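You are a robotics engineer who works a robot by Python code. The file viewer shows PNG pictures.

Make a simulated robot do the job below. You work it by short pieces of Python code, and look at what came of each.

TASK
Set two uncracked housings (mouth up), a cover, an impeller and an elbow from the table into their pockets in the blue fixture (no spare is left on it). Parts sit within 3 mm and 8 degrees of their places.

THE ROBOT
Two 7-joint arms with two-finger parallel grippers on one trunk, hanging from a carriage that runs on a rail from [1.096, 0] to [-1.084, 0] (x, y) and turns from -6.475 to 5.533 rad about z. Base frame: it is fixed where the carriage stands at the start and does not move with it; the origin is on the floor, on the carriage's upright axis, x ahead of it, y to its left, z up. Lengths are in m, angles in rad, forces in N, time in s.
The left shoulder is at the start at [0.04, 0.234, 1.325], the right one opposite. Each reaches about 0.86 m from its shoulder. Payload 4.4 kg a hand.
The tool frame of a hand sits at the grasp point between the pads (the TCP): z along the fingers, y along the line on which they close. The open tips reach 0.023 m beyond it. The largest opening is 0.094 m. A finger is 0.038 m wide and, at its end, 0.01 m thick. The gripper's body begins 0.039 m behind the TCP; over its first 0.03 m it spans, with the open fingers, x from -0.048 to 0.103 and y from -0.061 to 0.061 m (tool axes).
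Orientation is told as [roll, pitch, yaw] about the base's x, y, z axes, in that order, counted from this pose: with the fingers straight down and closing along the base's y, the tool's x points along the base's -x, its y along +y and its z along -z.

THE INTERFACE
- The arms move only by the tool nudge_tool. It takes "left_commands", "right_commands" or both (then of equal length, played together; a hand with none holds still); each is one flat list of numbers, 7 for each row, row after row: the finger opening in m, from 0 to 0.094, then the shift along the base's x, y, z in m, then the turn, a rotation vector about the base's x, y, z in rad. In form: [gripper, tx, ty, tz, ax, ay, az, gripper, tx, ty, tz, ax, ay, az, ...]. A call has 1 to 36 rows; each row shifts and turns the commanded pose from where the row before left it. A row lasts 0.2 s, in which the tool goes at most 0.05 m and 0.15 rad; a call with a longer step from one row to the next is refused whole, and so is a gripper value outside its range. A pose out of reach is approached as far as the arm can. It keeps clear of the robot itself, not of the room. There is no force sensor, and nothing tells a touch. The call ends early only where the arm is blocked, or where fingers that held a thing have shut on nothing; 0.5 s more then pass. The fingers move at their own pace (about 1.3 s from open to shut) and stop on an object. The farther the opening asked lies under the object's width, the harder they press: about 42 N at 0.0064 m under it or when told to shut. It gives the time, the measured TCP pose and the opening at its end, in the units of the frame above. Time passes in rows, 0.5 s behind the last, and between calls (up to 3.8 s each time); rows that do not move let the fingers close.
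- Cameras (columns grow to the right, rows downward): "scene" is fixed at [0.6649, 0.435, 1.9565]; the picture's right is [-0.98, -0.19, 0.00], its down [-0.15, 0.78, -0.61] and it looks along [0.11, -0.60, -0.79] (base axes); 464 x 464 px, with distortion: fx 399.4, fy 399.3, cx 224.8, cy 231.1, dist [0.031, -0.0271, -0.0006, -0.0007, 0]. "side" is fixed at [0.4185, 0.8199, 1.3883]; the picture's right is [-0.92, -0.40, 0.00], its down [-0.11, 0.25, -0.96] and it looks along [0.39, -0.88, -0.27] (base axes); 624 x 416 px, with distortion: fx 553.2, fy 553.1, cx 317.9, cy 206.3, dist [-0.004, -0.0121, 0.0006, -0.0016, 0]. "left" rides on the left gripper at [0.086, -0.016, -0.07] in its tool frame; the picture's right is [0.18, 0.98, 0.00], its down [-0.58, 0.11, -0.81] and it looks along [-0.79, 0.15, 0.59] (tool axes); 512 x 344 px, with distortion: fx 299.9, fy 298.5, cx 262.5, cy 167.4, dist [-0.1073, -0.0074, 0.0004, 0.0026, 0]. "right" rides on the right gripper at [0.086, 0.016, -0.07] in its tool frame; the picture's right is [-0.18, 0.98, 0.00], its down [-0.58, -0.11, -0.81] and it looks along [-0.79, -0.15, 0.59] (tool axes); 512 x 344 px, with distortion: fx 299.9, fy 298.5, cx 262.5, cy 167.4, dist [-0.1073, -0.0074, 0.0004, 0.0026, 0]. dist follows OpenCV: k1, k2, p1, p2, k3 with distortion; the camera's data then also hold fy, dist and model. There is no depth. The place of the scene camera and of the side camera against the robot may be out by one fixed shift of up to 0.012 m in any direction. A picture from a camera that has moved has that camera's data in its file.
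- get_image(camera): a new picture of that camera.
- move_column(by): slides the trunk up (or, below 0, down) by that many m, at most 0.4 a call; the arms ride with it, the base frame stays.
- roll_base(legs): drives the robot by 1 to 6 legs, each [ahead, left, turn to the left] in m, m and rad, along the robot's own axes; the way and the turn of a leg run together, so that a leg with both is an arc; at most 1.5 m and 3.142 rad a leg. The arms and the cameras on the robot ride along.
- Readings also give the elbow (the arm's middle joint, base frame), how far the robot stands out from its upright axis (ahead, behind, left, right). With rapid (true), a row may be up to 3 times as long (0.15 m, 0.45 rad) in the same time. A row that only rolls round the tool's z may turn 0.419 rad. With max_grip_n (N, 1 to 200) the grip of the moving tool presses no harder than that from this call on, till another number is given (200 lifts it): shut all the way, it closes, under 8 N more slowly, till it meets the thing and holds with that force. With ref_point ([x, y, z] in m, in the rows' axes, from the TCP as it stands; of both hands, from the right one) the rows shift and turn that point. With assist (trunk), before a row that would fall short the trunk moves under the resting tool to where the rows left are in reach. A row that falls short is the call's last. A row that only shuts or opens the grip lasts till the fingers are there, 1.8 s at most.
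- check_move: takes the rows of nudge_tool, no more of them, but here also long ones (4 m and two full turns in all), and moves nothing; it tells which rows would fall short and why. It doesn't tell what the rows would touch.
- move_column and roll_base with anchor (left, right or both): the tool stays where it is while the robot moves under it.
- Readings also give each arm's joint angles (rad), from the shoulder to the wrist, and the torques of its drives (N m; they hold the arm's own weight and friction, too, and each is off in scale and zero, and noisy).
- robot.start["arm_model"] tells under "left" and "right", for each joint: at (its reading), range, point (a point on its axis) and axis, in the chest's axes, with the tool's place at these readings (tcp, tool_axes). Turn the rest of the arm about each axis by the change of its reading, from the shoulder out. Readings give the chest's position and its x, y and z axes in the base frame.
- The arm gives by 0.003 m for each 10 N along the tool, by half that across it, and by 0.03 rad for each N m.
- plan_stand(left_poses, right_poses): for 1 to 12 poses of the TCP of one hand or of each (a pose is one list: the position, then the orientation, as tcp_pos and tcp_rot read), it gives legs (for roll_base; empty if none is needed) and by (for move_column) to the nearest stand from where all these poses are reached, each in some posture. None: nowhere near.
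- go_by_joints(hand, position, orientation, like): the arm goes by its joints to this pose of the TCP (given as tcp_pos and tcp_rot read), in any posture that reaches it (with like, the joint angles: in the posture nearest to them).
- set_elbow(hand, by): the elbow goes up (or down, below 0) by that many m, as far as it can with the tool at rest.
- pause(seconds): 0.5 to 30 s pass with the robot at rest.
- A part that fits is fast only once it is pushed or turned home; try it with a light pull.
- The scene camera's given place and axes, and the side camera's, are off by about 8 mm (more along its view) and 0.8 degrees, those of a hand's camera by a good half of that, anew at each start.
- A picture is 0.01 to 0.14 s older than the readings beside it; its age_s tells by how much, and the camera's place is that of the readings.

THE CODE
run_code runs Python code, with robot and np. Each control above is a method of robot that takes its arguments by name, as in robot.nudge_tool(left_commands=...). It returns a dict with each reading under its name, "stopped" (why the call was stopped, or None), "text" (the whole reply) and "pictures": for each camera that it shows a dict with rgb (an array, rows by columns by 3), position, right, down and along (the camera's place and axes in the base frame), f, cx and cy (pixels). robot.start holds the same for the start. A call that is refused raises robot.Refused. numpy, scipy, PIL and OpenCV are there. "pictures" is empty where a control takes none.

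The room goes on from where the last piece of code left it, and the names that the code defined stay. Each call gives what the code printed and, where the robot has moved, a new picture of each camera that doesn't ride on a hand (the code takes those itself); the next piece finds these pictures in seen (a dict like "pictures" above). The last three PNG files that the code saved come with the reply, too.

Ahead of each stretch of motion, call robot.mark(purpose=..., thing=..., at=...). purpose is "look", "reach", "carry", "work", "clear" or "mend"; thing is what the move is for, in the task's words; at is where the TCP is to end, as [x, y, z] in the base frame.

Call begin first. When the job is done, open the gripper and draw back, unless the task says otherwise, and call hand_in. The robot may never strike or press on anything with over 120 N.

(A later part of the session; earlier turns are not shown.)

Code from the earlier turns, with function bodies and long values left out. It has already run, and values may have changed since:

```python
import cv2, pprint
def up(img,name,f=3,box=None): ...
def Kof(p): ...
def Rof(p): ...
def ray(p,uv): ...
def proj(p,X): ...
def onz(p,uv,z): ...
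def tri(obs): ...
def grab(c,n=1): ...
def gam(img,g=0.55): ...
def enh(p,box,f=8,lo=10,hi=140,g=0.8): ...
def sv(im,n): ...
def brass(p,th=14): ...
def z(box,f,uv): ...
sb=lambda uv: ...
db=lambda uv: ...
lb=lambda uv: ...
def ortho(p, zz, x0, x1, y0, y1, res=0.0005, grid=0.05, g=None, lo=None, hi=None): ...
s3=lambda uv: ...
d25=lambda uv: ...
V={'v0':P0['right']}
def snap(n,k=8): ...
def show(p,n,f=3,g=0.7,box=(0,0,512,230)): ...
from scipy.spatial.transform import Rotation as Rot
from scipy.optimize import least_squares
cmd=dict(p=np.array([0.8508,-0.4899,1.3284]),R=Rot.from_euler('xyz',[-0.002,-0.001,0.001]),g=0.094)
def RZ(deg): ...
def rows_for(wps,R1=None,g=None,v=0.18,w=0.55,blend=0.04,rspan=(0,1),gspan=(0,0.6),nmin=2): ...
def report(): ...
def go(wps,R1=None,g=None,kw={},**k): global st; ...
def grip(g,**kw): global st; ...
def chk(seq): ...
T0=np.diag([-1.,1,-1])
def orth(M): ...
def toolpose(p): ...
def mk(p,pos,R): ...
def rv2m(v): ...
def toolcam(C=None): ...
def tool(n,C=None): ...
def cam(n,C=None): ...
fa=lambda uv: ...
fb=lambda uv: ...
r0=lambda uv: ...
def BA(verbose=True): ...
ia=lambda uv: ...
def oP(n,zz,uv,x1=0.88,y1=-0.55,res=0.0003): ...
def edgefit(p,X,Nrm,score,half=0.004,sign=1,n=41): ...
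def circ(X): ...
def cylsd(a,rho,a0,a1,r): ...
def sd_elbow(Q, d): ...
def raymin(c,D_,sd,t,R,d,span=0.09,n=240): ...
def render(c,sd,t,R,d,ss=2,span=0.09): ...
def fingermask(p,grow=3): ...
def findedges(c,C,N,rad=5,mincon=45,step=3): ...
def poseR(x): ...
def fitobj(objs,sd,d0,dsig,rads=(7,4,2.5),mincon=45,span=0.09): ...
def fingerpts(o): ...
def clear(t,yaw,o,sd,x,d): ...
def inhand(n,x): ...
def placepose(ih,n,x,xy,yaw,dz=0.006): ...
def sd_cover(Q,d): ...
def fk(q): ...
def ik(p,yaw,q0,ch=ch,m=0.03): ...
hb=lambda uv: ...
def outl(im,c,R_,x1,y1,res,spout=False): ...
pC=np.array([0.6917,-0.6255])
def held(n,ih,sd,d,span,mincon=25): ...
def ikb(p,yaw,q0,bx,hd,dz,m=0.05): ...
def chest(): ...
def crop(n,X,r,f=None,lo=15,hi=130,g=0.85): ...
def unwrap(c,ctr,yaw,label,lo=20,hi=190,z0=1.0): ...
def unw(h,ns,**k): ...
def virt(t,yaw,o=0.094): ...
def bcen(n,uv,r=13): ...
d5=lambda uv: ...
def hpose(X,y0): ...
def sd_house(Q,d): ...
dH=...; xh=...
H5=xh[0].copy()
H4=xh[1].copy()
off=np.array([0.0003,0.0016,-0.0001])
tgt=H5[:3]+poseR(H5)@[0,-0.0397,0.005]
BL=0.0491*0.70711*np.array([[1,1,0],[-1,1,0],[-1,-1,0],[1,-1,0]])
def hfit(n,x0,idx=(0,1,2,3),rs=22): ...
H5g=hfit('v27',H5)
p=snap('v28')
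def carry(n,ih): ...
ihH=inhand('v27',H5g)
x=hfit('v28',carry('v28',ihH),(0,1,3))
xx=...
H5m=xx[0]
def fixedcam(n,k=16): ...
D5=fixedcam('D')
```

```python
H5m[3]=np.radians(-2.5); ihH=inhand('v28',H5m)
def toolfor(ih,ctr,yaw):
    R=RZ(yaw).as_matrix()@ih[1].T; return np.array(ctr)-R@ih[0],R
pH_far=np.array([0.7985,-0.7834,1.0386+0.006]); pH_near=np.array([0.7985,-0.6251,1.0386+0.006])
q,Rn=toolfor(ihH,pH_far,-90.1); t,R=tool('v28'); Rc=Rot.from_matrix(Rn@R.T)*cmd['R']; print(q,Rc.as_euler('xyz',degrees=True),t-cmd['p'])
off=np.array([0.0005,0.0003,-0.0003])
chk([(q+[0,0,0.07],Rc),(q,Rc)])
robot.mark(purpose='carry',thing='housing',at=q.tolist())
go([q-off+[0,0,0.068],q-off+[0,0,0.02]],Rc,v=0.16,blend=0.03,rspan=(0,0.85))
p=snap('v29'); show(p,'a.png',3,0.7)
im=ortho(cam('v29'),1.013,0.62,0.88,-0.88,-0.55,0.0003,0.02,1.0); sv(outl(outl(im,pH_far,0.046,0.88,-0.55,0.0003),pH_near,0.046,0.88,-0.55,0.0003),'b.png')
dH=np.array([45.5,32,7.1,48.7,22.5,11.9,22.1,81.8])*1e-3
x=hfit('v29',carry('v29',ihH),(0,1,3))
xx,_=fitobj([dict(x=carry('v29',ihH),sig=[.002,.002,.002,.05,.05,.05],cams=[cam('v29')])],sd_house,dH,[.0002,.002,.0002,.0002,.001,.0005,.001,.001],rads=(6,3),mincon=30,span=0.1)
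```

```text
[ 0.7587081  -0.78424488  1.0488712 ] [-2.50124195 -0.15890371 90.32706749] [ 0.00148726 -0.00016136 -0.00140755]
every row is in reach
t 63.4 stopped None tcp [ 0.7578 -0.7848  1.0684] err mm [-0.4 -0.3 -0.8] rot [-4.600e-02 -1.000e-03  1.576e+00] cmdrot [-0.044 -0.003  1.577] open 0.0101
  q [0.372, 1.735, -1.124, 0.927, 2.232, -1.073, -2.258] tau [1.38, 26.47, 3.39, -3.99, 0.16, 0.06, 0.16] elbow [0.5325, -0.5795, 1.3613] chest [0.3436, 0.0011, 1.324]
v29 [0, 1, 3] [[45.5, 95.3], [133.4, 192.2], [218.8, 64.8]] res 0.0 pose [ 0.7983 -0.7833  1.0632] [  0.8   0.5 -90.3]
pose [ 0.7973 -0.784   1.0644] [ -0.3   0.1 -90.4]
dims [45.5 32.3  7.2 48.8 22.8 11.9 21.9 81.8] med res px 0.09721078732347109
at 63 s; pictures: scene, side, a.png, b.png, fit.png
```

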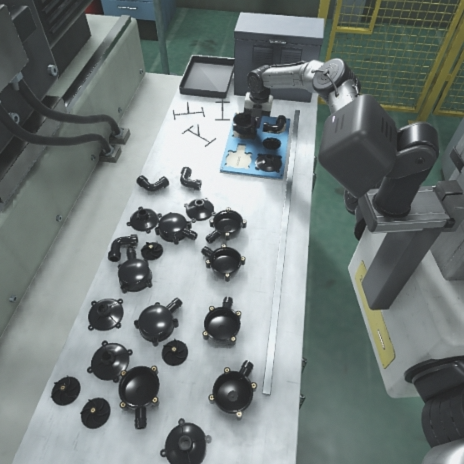

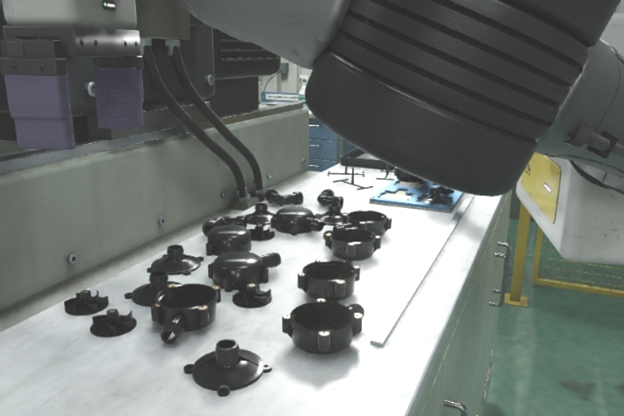

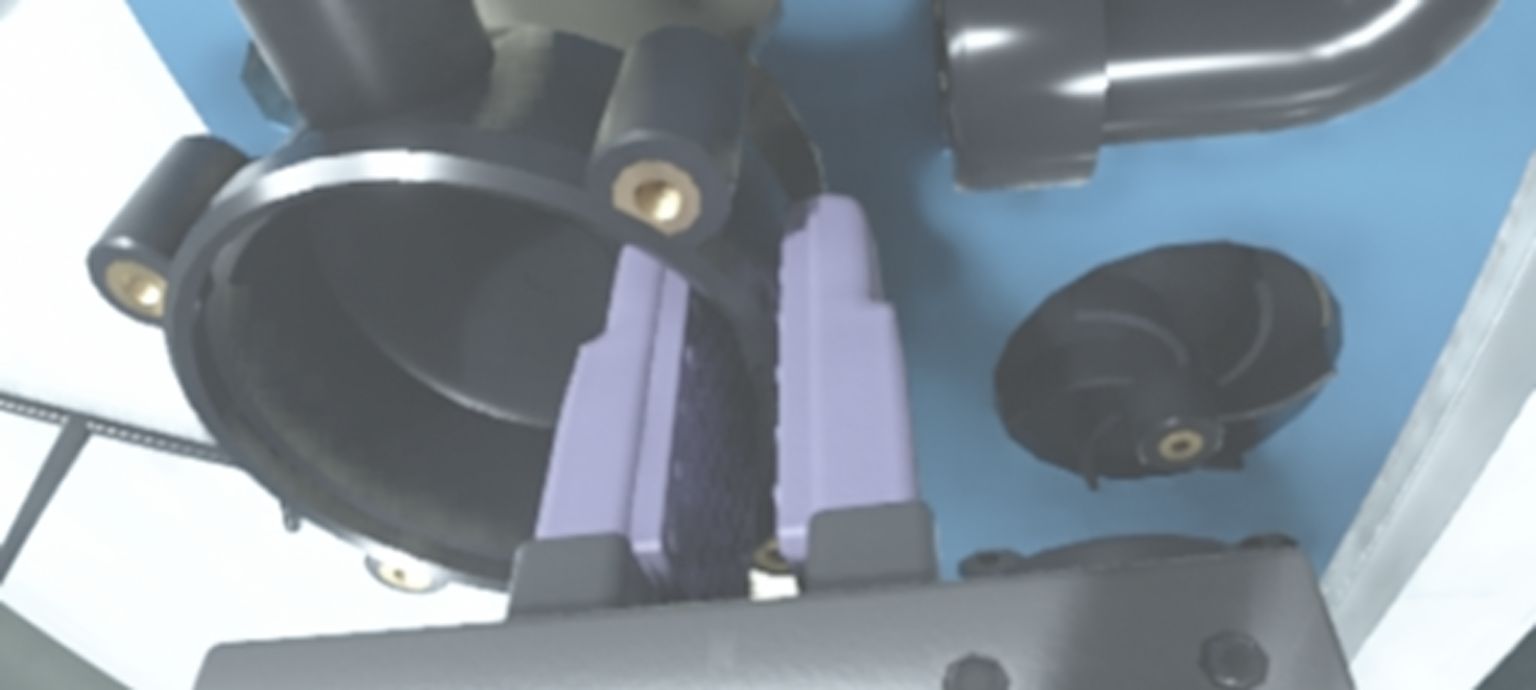

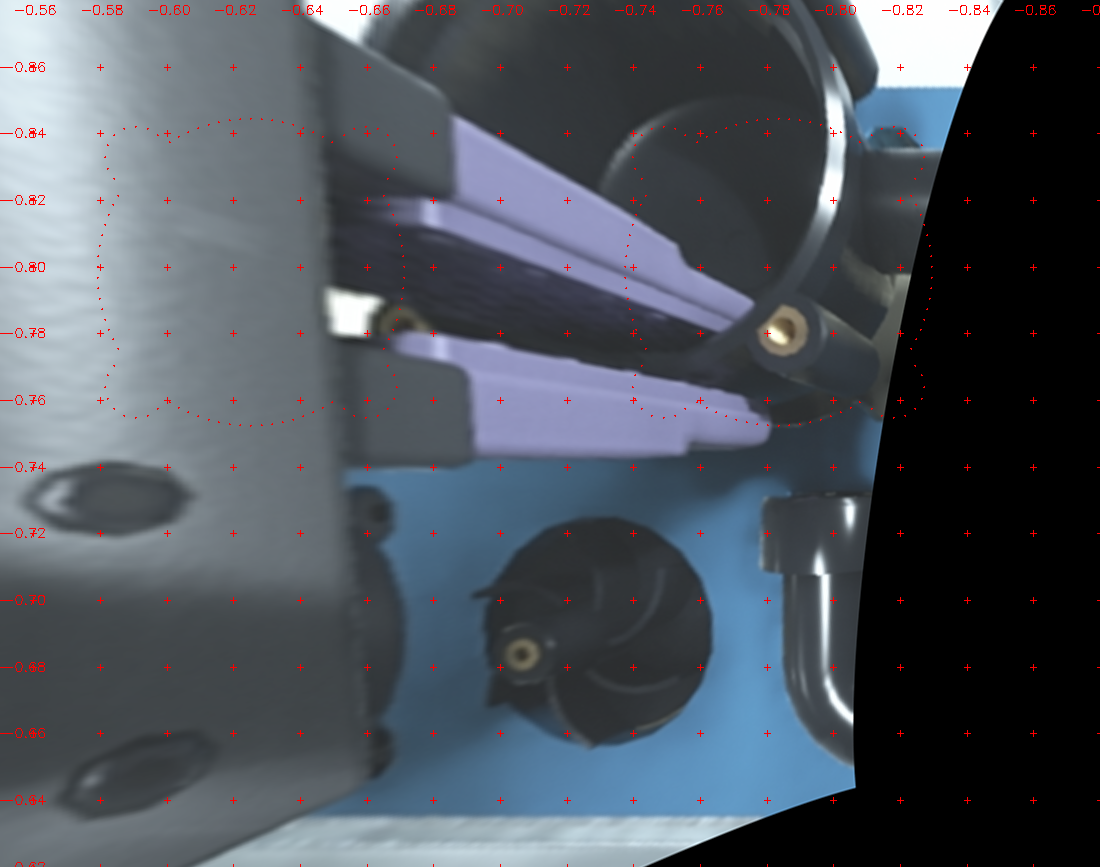

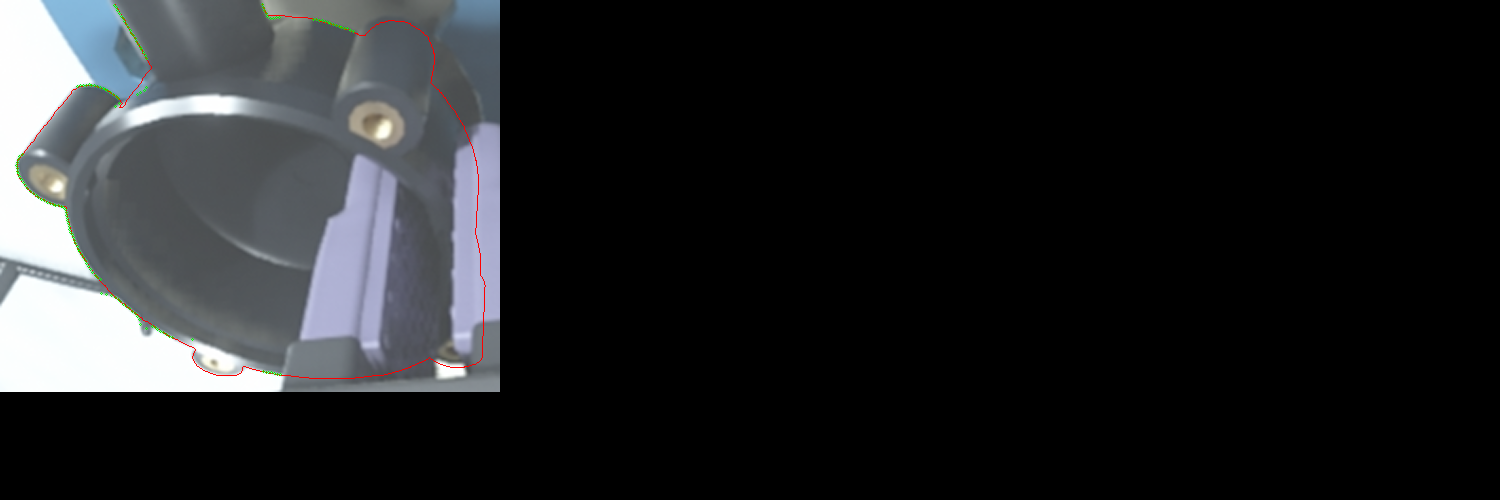

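```python
ihH=inhand('v29',xx[0])
tgt=cmd['p']+[0.0003,0.0008,-0.0207]
robot.mark(purpose='carry',thing='housing',at=tgt.tolist())
go([tgt+[0,0,0.012],tgt],v=0.025,blend=0.005)
p=snap('v30'); show(p,'a.png',3,0.7)
im=ortho(cam('v30'),1.013,0.62,0.88,-0.88,-0.55,0.0003,0.02,1.0); sv(outl(outl(im,pH_far,0.046,0.88,-0.55,0.0003),pH_near,0.046,0.88,-0.55,0.0003),'b.png')
print(carry('v30',ihH))
xx,_=fitobj([dict(x=carry('v30',ihH),sig=[.002,.002,.002,.05,.05,.05],cams=[cam('v30')])],sd_house,dH,[.0002,.002,.0002,.0002,.001,.0005,.001,.001],rads=(4,2.5),mincon=30,span=0.1)
```

```text
t 65.0 stopped None tcp [ 0.7578 -0.7844  1.0496] err mm [-0.7 -0.7  1.1] rot [-4.600e-02 -1.000e-03  1.576e+00] cmdrot [-0.044 -0.003  1.577] open 0.0101
  q [0.368, 1.705, -1.145, 0.913, 2.238, -1.045, -2.264] tau [1.69, 24.34, 3.45, -4.27, 0.14, -0.03, 0.11] elbow [0.5321, -0.5761, 1.3491] chest [0.3436, 0.0009, 1.324]
[ 0.79761222 -0.78409559  1.0445152  -0.00549026  0.00224681 -1.57725181]
pose [ 0.7975 -0.7841  1.0448] [ -0.5   0.1 -90.9]
dims [45.4 32.   7.2 48.7 22.9 12.1 21.4 81.8] med res px 0.14775687853188008
at 65 s; pictures: scene, side, a.png, b.png, fit.png
```

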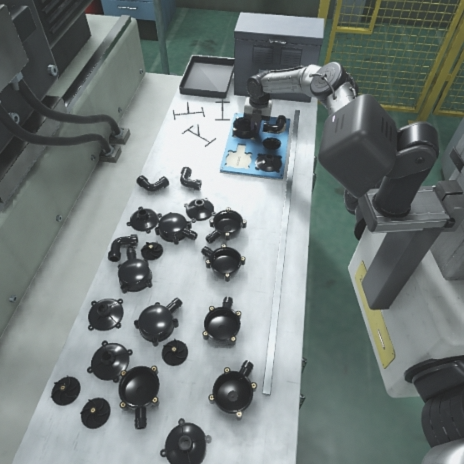

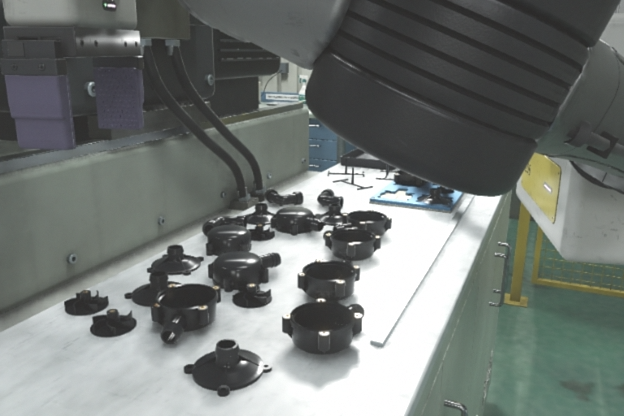

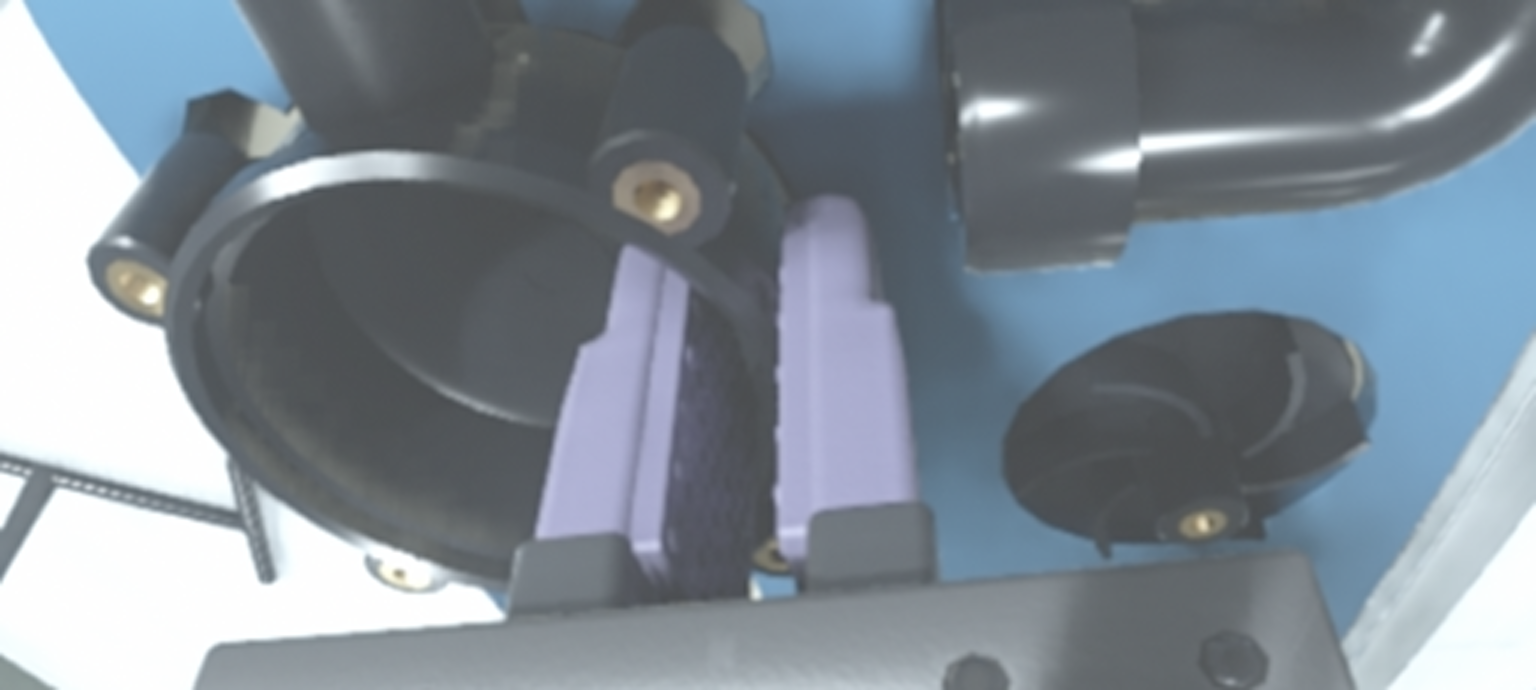

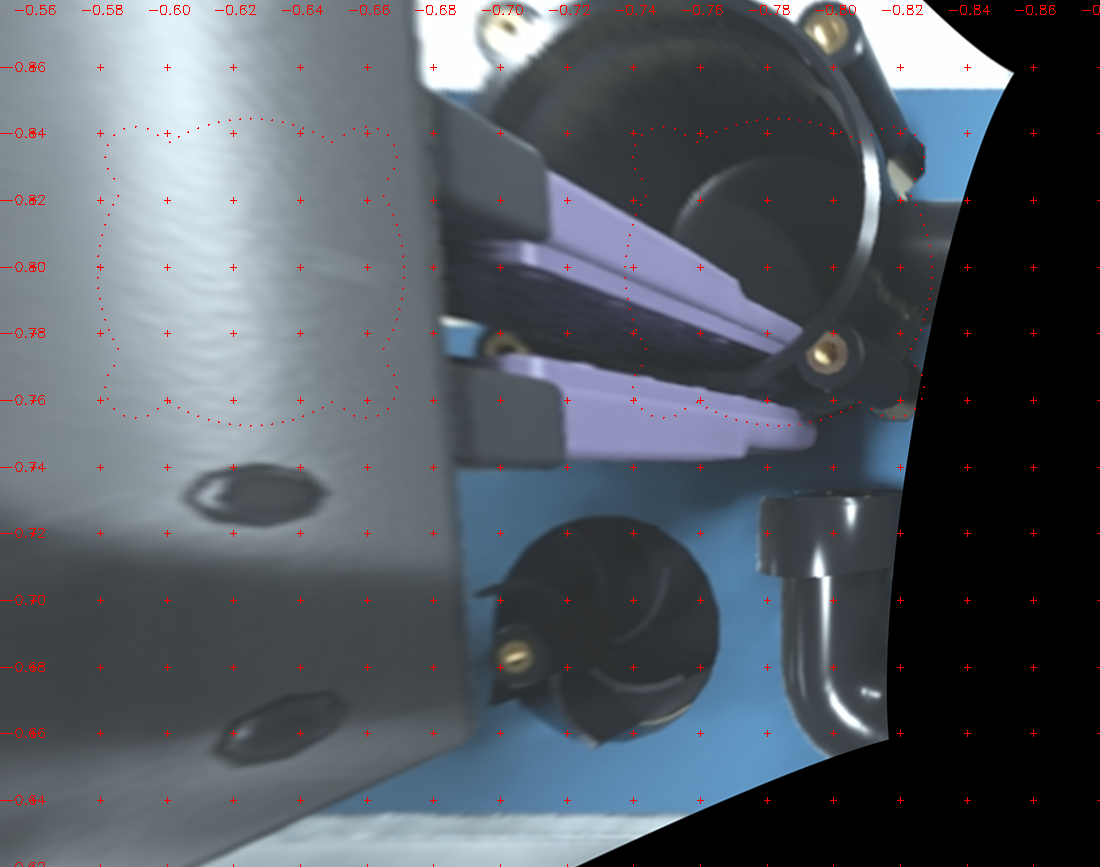

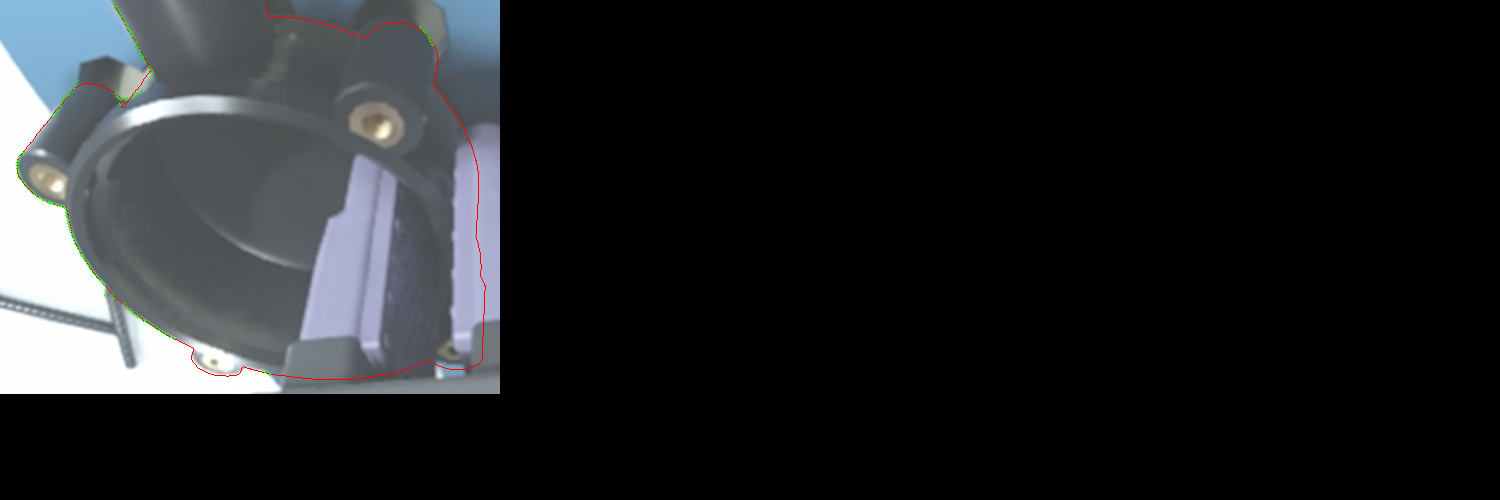

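```python
robot.mark(purpose='clear',thing='housing',at=(cmd['p']+[0,0,0.06]).tolist())
grip(0.022)
p=snap('v31'); show(p,'a.png',3,0.7)
xx,_=fitobj([dict(x=xx[0],sig=[.002,.002,.002,.05,.05,.05],cams=[cam('v31')])],sd_house,dH,[.0002,.002,.0002,.0002,.001,.0005,.001,.001],rads=(5,2.5),mincon=30,span=0.1)
sv(crop(D5,H4[:3]-[0,0,0.015],0.07,hi=170),'b.png')
```

```text
t 65.8 stopped None tcp [ 0.7588 -0.7833  1.0477] err mm [ 0.3  0.4 -0.8] rot [-4.600e-02 -1.000e-03  1.576e+00] cmdrot [-0.044 -0.003  1.577] open 0.0219
  q [0.368, 1.702, -1.145, 0.911, 2.239, -1.044, -2.265] tau [1.61, 25.46, 3.32, -3.96, 0.12, -0.03, 0.12] elbow [0.5362, -0.5781, 1.345] chest [0.3437, 0.001, 1.3239]
pose [ 0.7979 -0.7831  1.0438] [  0.5   0.4 -90.4]
dims [45.5 32.   7.2 48.7 23.  11.8 21.  81.8] med res px 0.12408765821619892
crop [335, 191, 397, 253] 18
at 66 s; pictures: scene, side, a.png, fit.png, b.png
```

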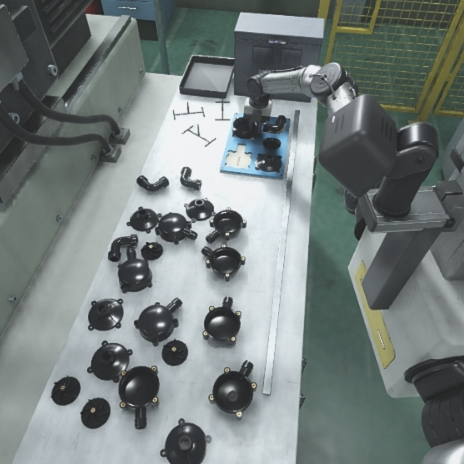

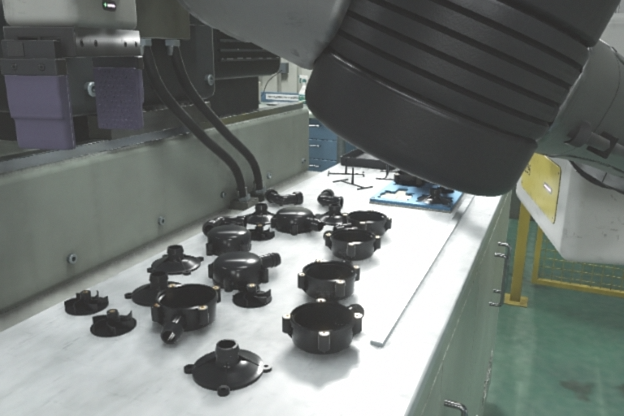

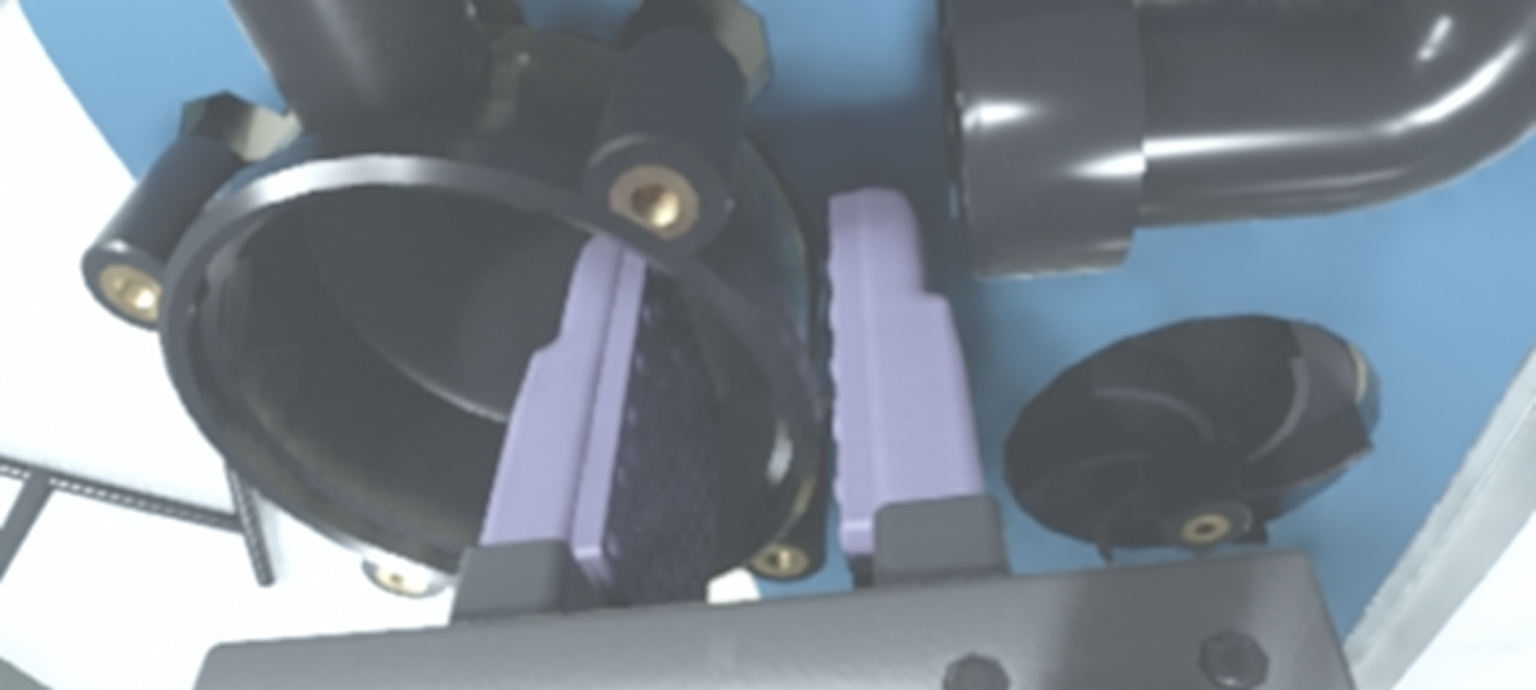

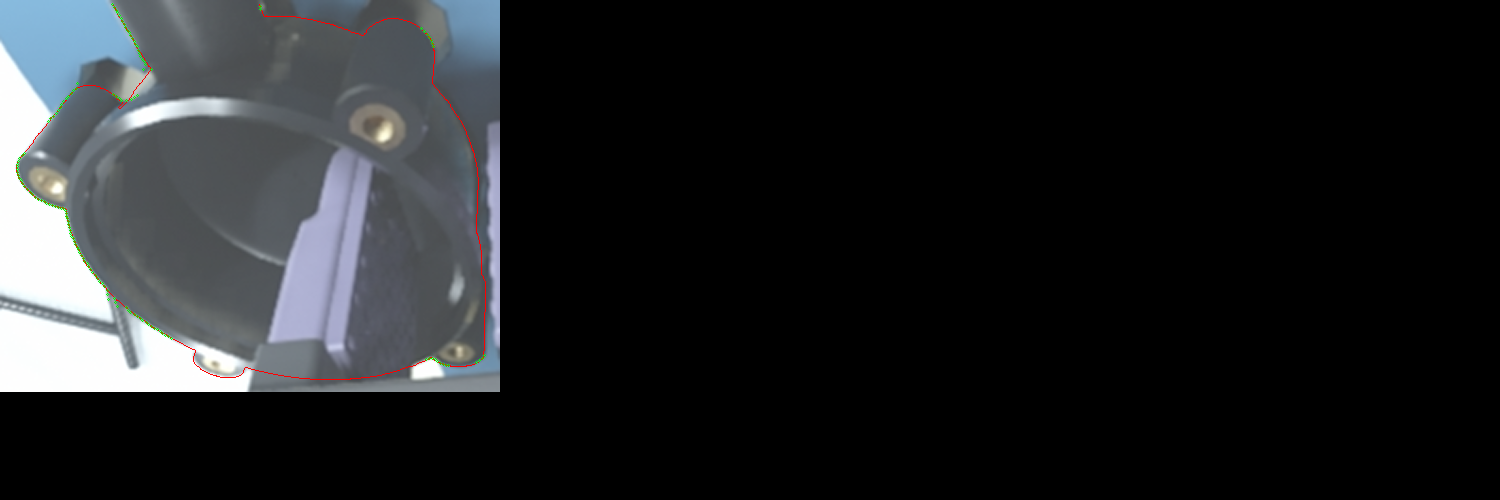

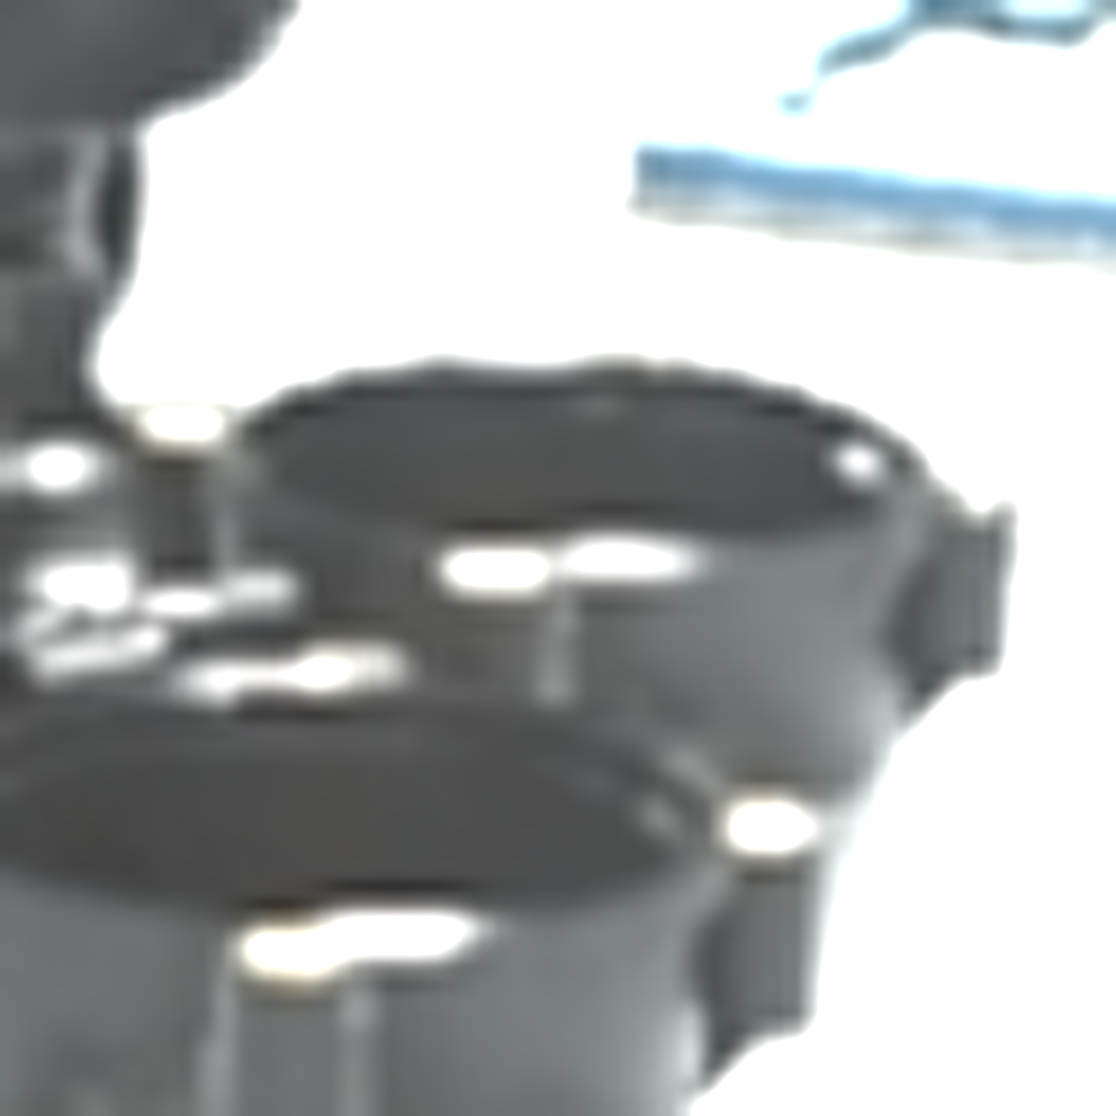

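```python
off=np.array([0.0005,0.0012,-0.0002])
tgt=H4[:3]+poseR(H4)@[0,-0.0398,0.005]; print(tgt)
robot.mark(purpose='reach',thing='housing',at=tgt.tolist())
go([cmd['p']+[0.001,0,0.07],tgt-off+[0,0,0.07],tgt-off],RZ(np.degrees(H4[5])+0.3),g=0.036,v=0.14,blend=0.035,rspan=(0.12,0.85),gspan=(0.15,1))
p=snap('v32'); show(p,'a.png',3,0.7); print(tool('v32')[0]-tgt)
xx,_=fitobj([dict(x=H4,sig=[.002,.002,.002,.05,.05,.05],cams=[cam('v32')])],sd_house,dH,[.0002,.002,.0002,.0002,.001,.0005,.001,.001],rads=(5,2.5),mincon=30,span=0.1)
```

```text
[ 0.81436316 -0.3425657   1.04359673]
t 70.7 stopped None tcp [ 0.8131 -0.3444  1.0451] err mm [-0.8 -0.6  1.3] rot [0.001 0.001 0.928] cmdrot [0.    0.    0.929] open 0.0356
  q [-0.7, 2.213, -0.093, 2.072, 1.691, -0.588, -0.028] tau [8.45, 10.38, 3.27, -0.03, 0.11, -0.13, 0.09] elbow [0.6764, -0.4636, 1.4747] chest [0.3433, 0.0007, 1.326]
[-0.00025516 -0.00128795  0.00056939]
pose [ 0.7834 -0.3192  1.0396] [ 0.  -0.1 53. ]
dims [45.4 32.   7.1 48.8 23.3 11.9 22.1 81.8] med res px 0.14877702109279003
at 71 s; pictures: scene, side, a.png, fit.png
```

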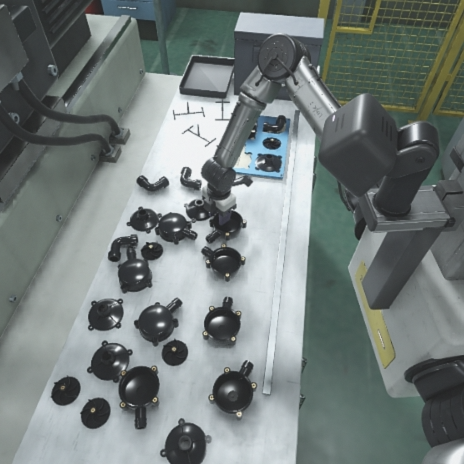

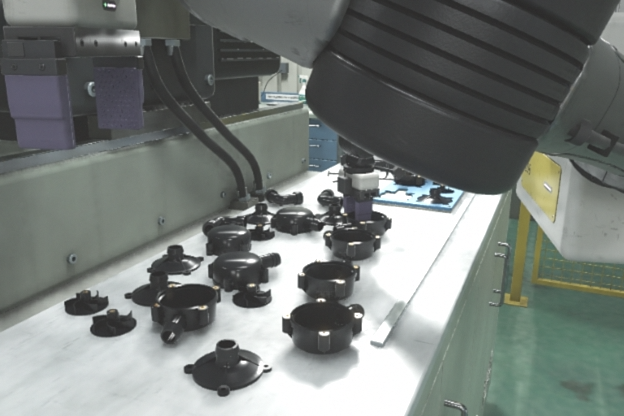

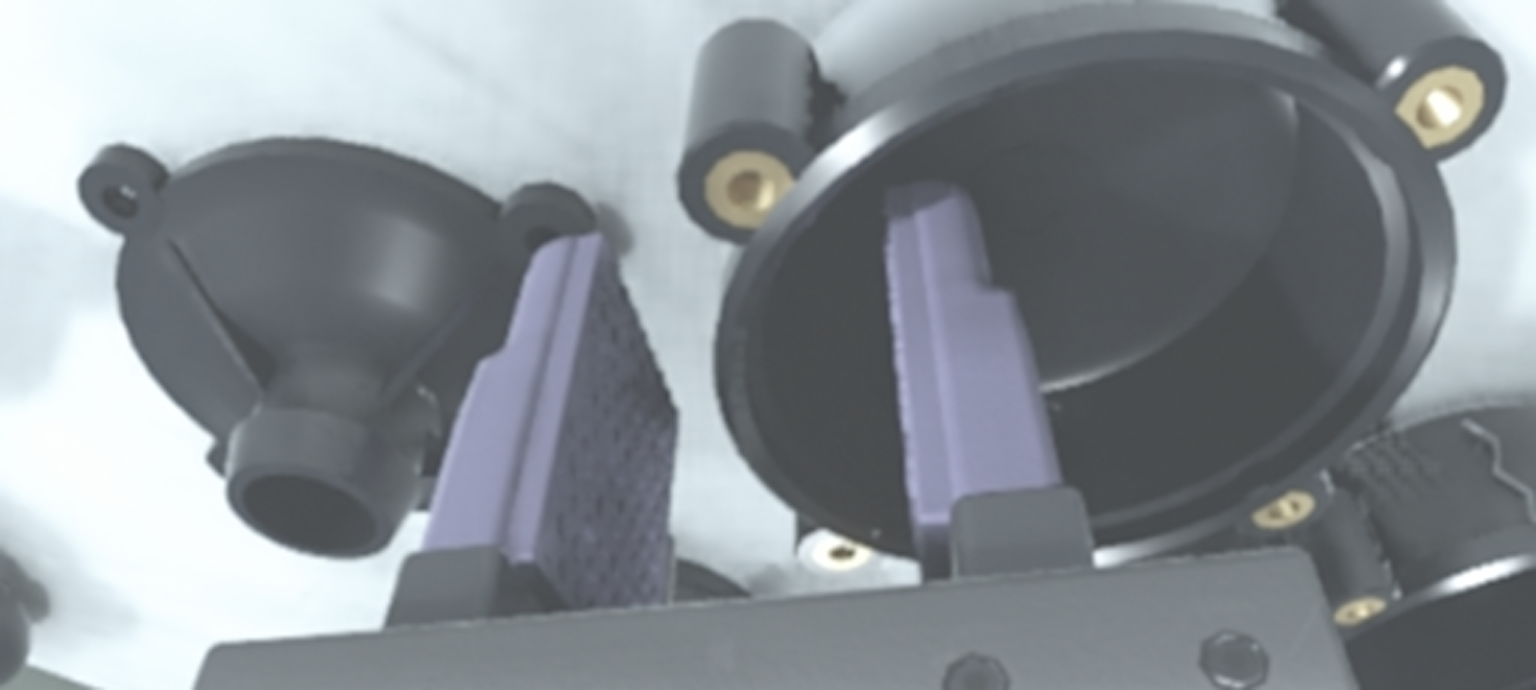

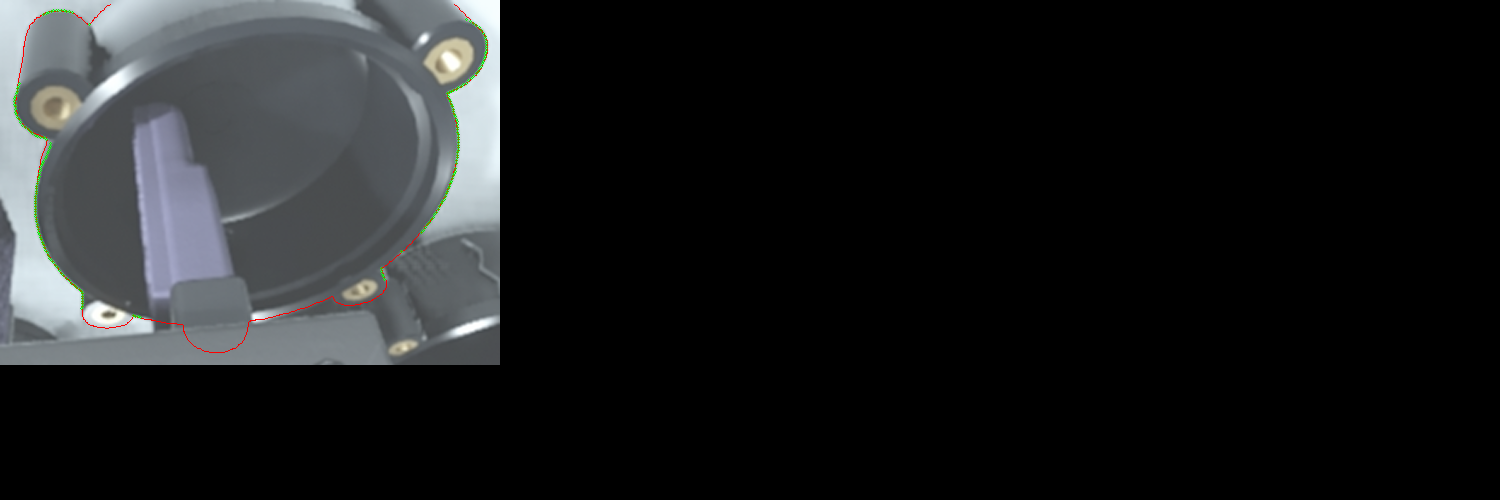

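```python
H4b=xx[0]
grip(0.0,max_grip_n=38)
p=snap('v33'); 
xx,_=fitobj([dict(x=H4b,sig=[.002,.002,.002,.05,.05,.05],cams=[cam('v33')])],sd_house,dH,[.0002,.002,.0002,.0002,.001,.0005,.001,.001],rads=(5,2.5),mincon=30,span=0.1); H4g=xx[0]
Sn=fixedcam('S'); Dn=fixedcam('D')
def wallmark(im,c,b,f,x,angs):
    im=im.copy()
    for a in angs:
        for zz in np.linspace(-0.031,-0.007,5):
            u=proj(c,x[:3]+poseR(x)@[0.043*np.cos(np.radians(a)),0.043*np.sin(np.radians(a)),zz])[0]; cv2.circle(im,tuple(((u-b[:2]+.5)*f).astype(int).tolist()),2,(255,0,0),-1)
    return im
b=np.array([158,278,194,310]); A=enh(cam('S'),b,14,30,190,1)
b2=np.array([258,232,294,264]); B=enh(cam('D'),b2,14,30,100,1)
b3=np.array([0,84,36,116+16]); Lc=enh(cam('L'),b3,14,30,150,1)
sv(np.vstack([np.hstack([A,wallmark(A,cam('S'),b,14,H5,[70,90,110]),enh(Sn,b,14,30,190,1)]),np.hstack([B,wallmark(B,cam('D'),b2,14,H5,[70,90,110]),enh(Dn,b2,14,30,100,1)])]),'a.png')
sv(np.hstack([Lc,wallmark(Lc,cam('L'),b3,14,H5,[70,90,110])]),'b.png')
sv(enh(V['v33'],(430,115,512,215),10,20,150,1),'c.png')
```

```text
t 71.8 stopped None tcp [ 0.813  -0.3436  1.0448] err mm [-0.9  0.2  1. ] rot [0.007 0.    0.93 ] cmdrot [0.    0.    0.929] open 0.01
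  q [-0.696, 2.21, -0.091, 2.07, 1.705, -0.595, -0.044] tau [7.84, 10.27, 2.84, -0.04, 0.13, -0.11, 0.07] elbow [0.6733, -0.47, 1.4762] chest [0.3434, 0.0005, 1.326]
pose [ 0.7825 -0.3207  1.0395] [-0.4  0.2 54.8]
dims [45.5 31.8  7.1 48.7 23.3 11.9 22.1 81.8] med res px 0.13564782268656228
at 72 s; pictures: scene, side, a.png, b.png, c.png
```

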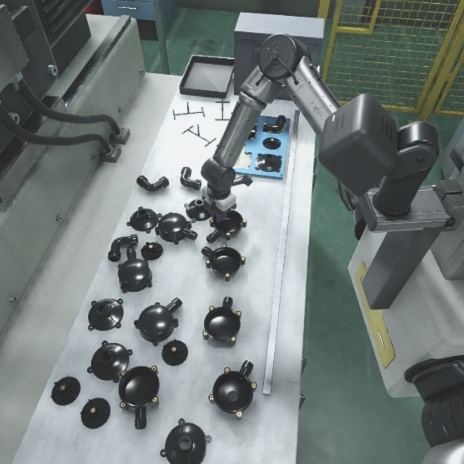

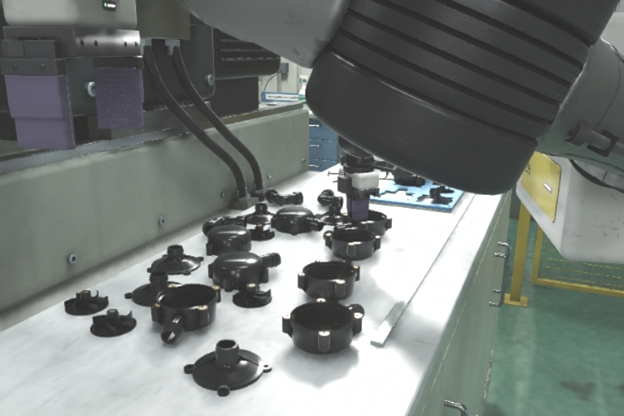

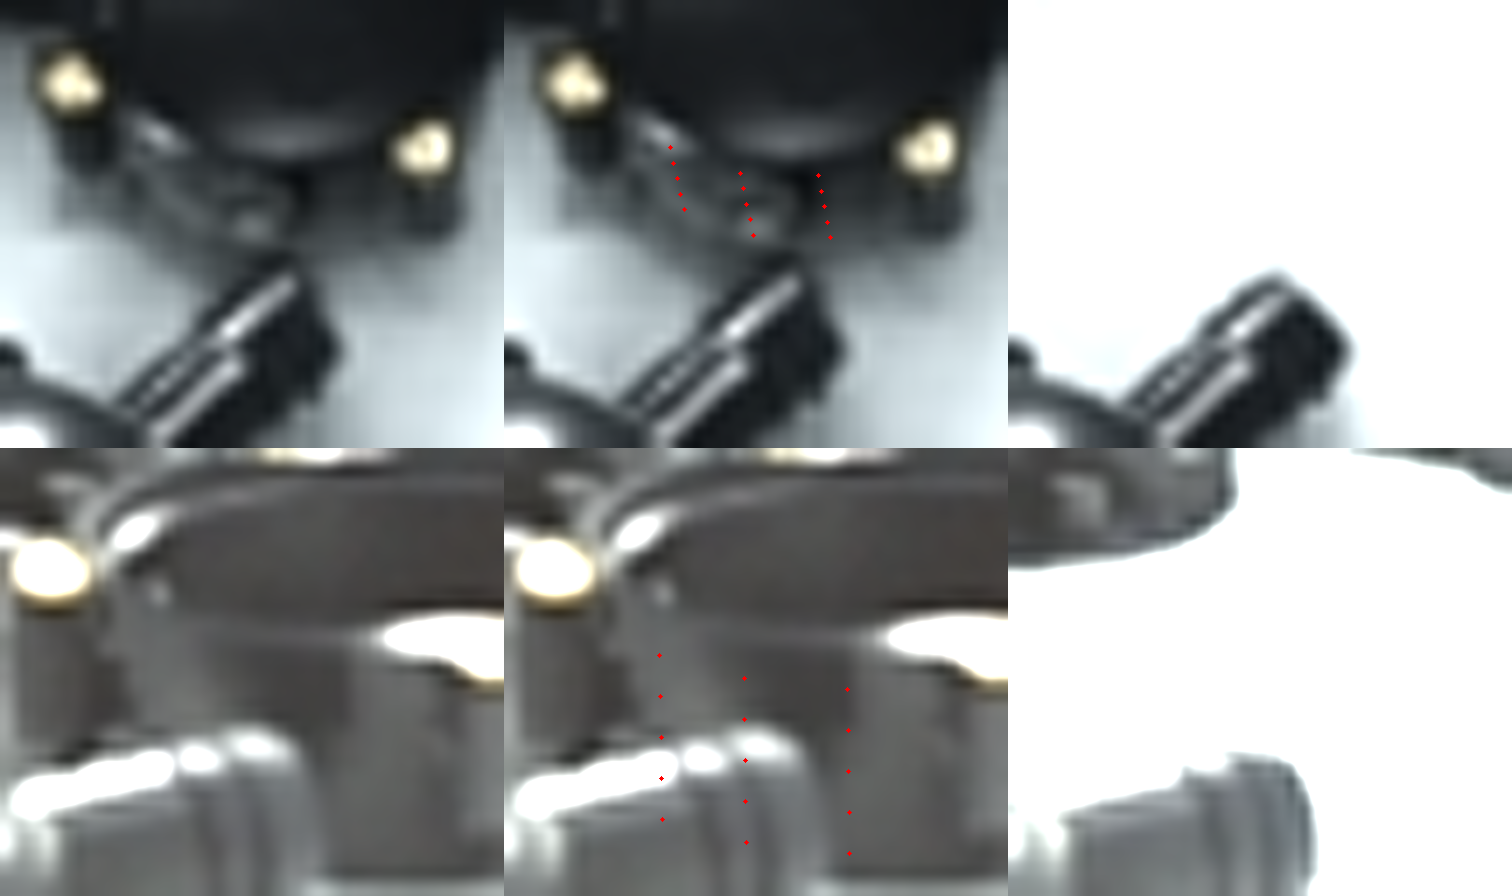

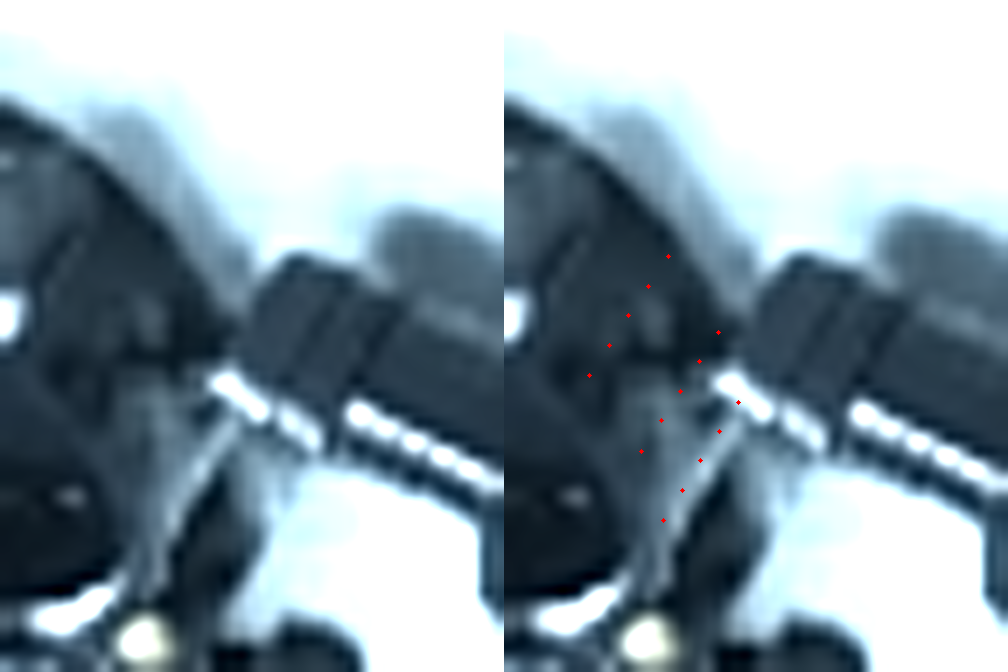

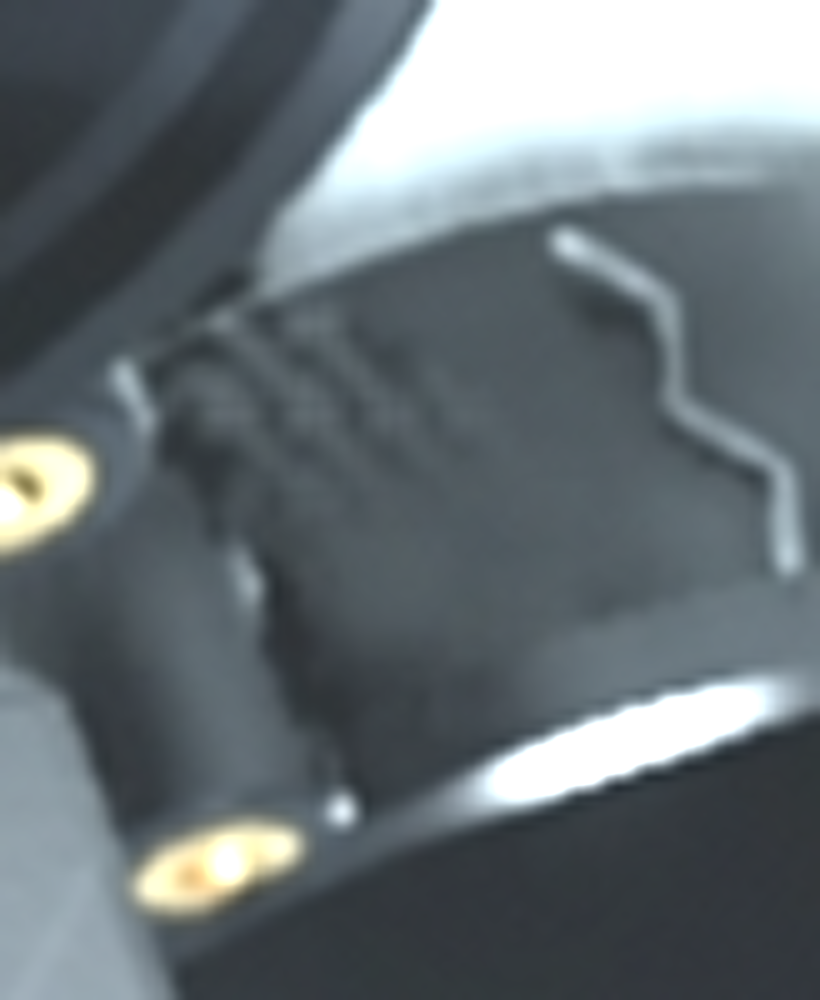

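```python
xg=H4g.copy(); xg[3]-=np.radians(2.0); xg[2]-=0.0014; ihH=inhand('v33',xg)
q,Rn=toolfor(ihH,pH_near,-90.1); Rc=Rot.from_matrix(Rn@T0); print(q,Rc.as_euler('xyz',degrees=True))
off=np.array([0.0,0.0,-0.0003])
chk([(cmd['p']+[0,0,0.075],cmd['R']),(q+[0,0,0.07],Rc),(q,Rc)])
robot.mark(purpose='carry',thing='housing',at=q.tolist())
go([cmd['p']+[0,0,0.08],q-off+[0,0,0.074],q-off+[0,0,0.02]],Rc,v=0.14,w=0.62,blend=0.03,rspan=(0.14,0.90))
p=snap('v34'); show(p,'a.png',3,0.7)
im=ortho(cam('v34'),1.013,0.62,0.88,-0.88,-0.55,0.0003,0.02,1.0); sv(outl(outl(outl(im,pH_far,0.046,0.88,-0.55,0.0003),pH_near,0.046,0.88,-0.55,0.0003),pC,0.0475,0.88,-0.55,0.0003),'b.png')
xx,_=fitobj([dict(x=carry('v34',ihH),sig=[.002,.002,.002,.05,.05,.05],cams=[cam('v34')])],sd_house,dH,[.0002,.002,.0002,.0002,.001,.0005,.001,.001],rads=(7,4,2.5),mincon=30,span=0.1)
```

```text
[ 0.7594886  -0.62388821  1.0495859 ] [  2.75633423  -0.15156753 -91.53773444]
every row is in reach
t 78.0 stopped None tcp [ 0.7589 -0.6229  1.0701] err mm [-0.6  1.   0.2] rot [ 0.044 -0.003 -1.599] cmdrot [ 0.048 -0.003 -1.598] open 0.0099
  q [-0.157, 2.093, -0.927, 1.66, 2.417, -0.569, 1.237] tau [3.44, 21.96, 2.06, -3.53, 0.16, 0.04, 0.04] elbow [0.5646, -0.533, 1.485] chest [0.3432, 0.0007, 1.3258]
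pose [ 0.7979 -0.6234  1.063 ] [  2.2   1.3 -89.5]
dims [45.6 32.   7.2 48.7 22.5 11.9 22.1 81.8] med res px 0.17673732504193787
at 78 s; pictures: scene, side, a.png, b.png, fit.png
```

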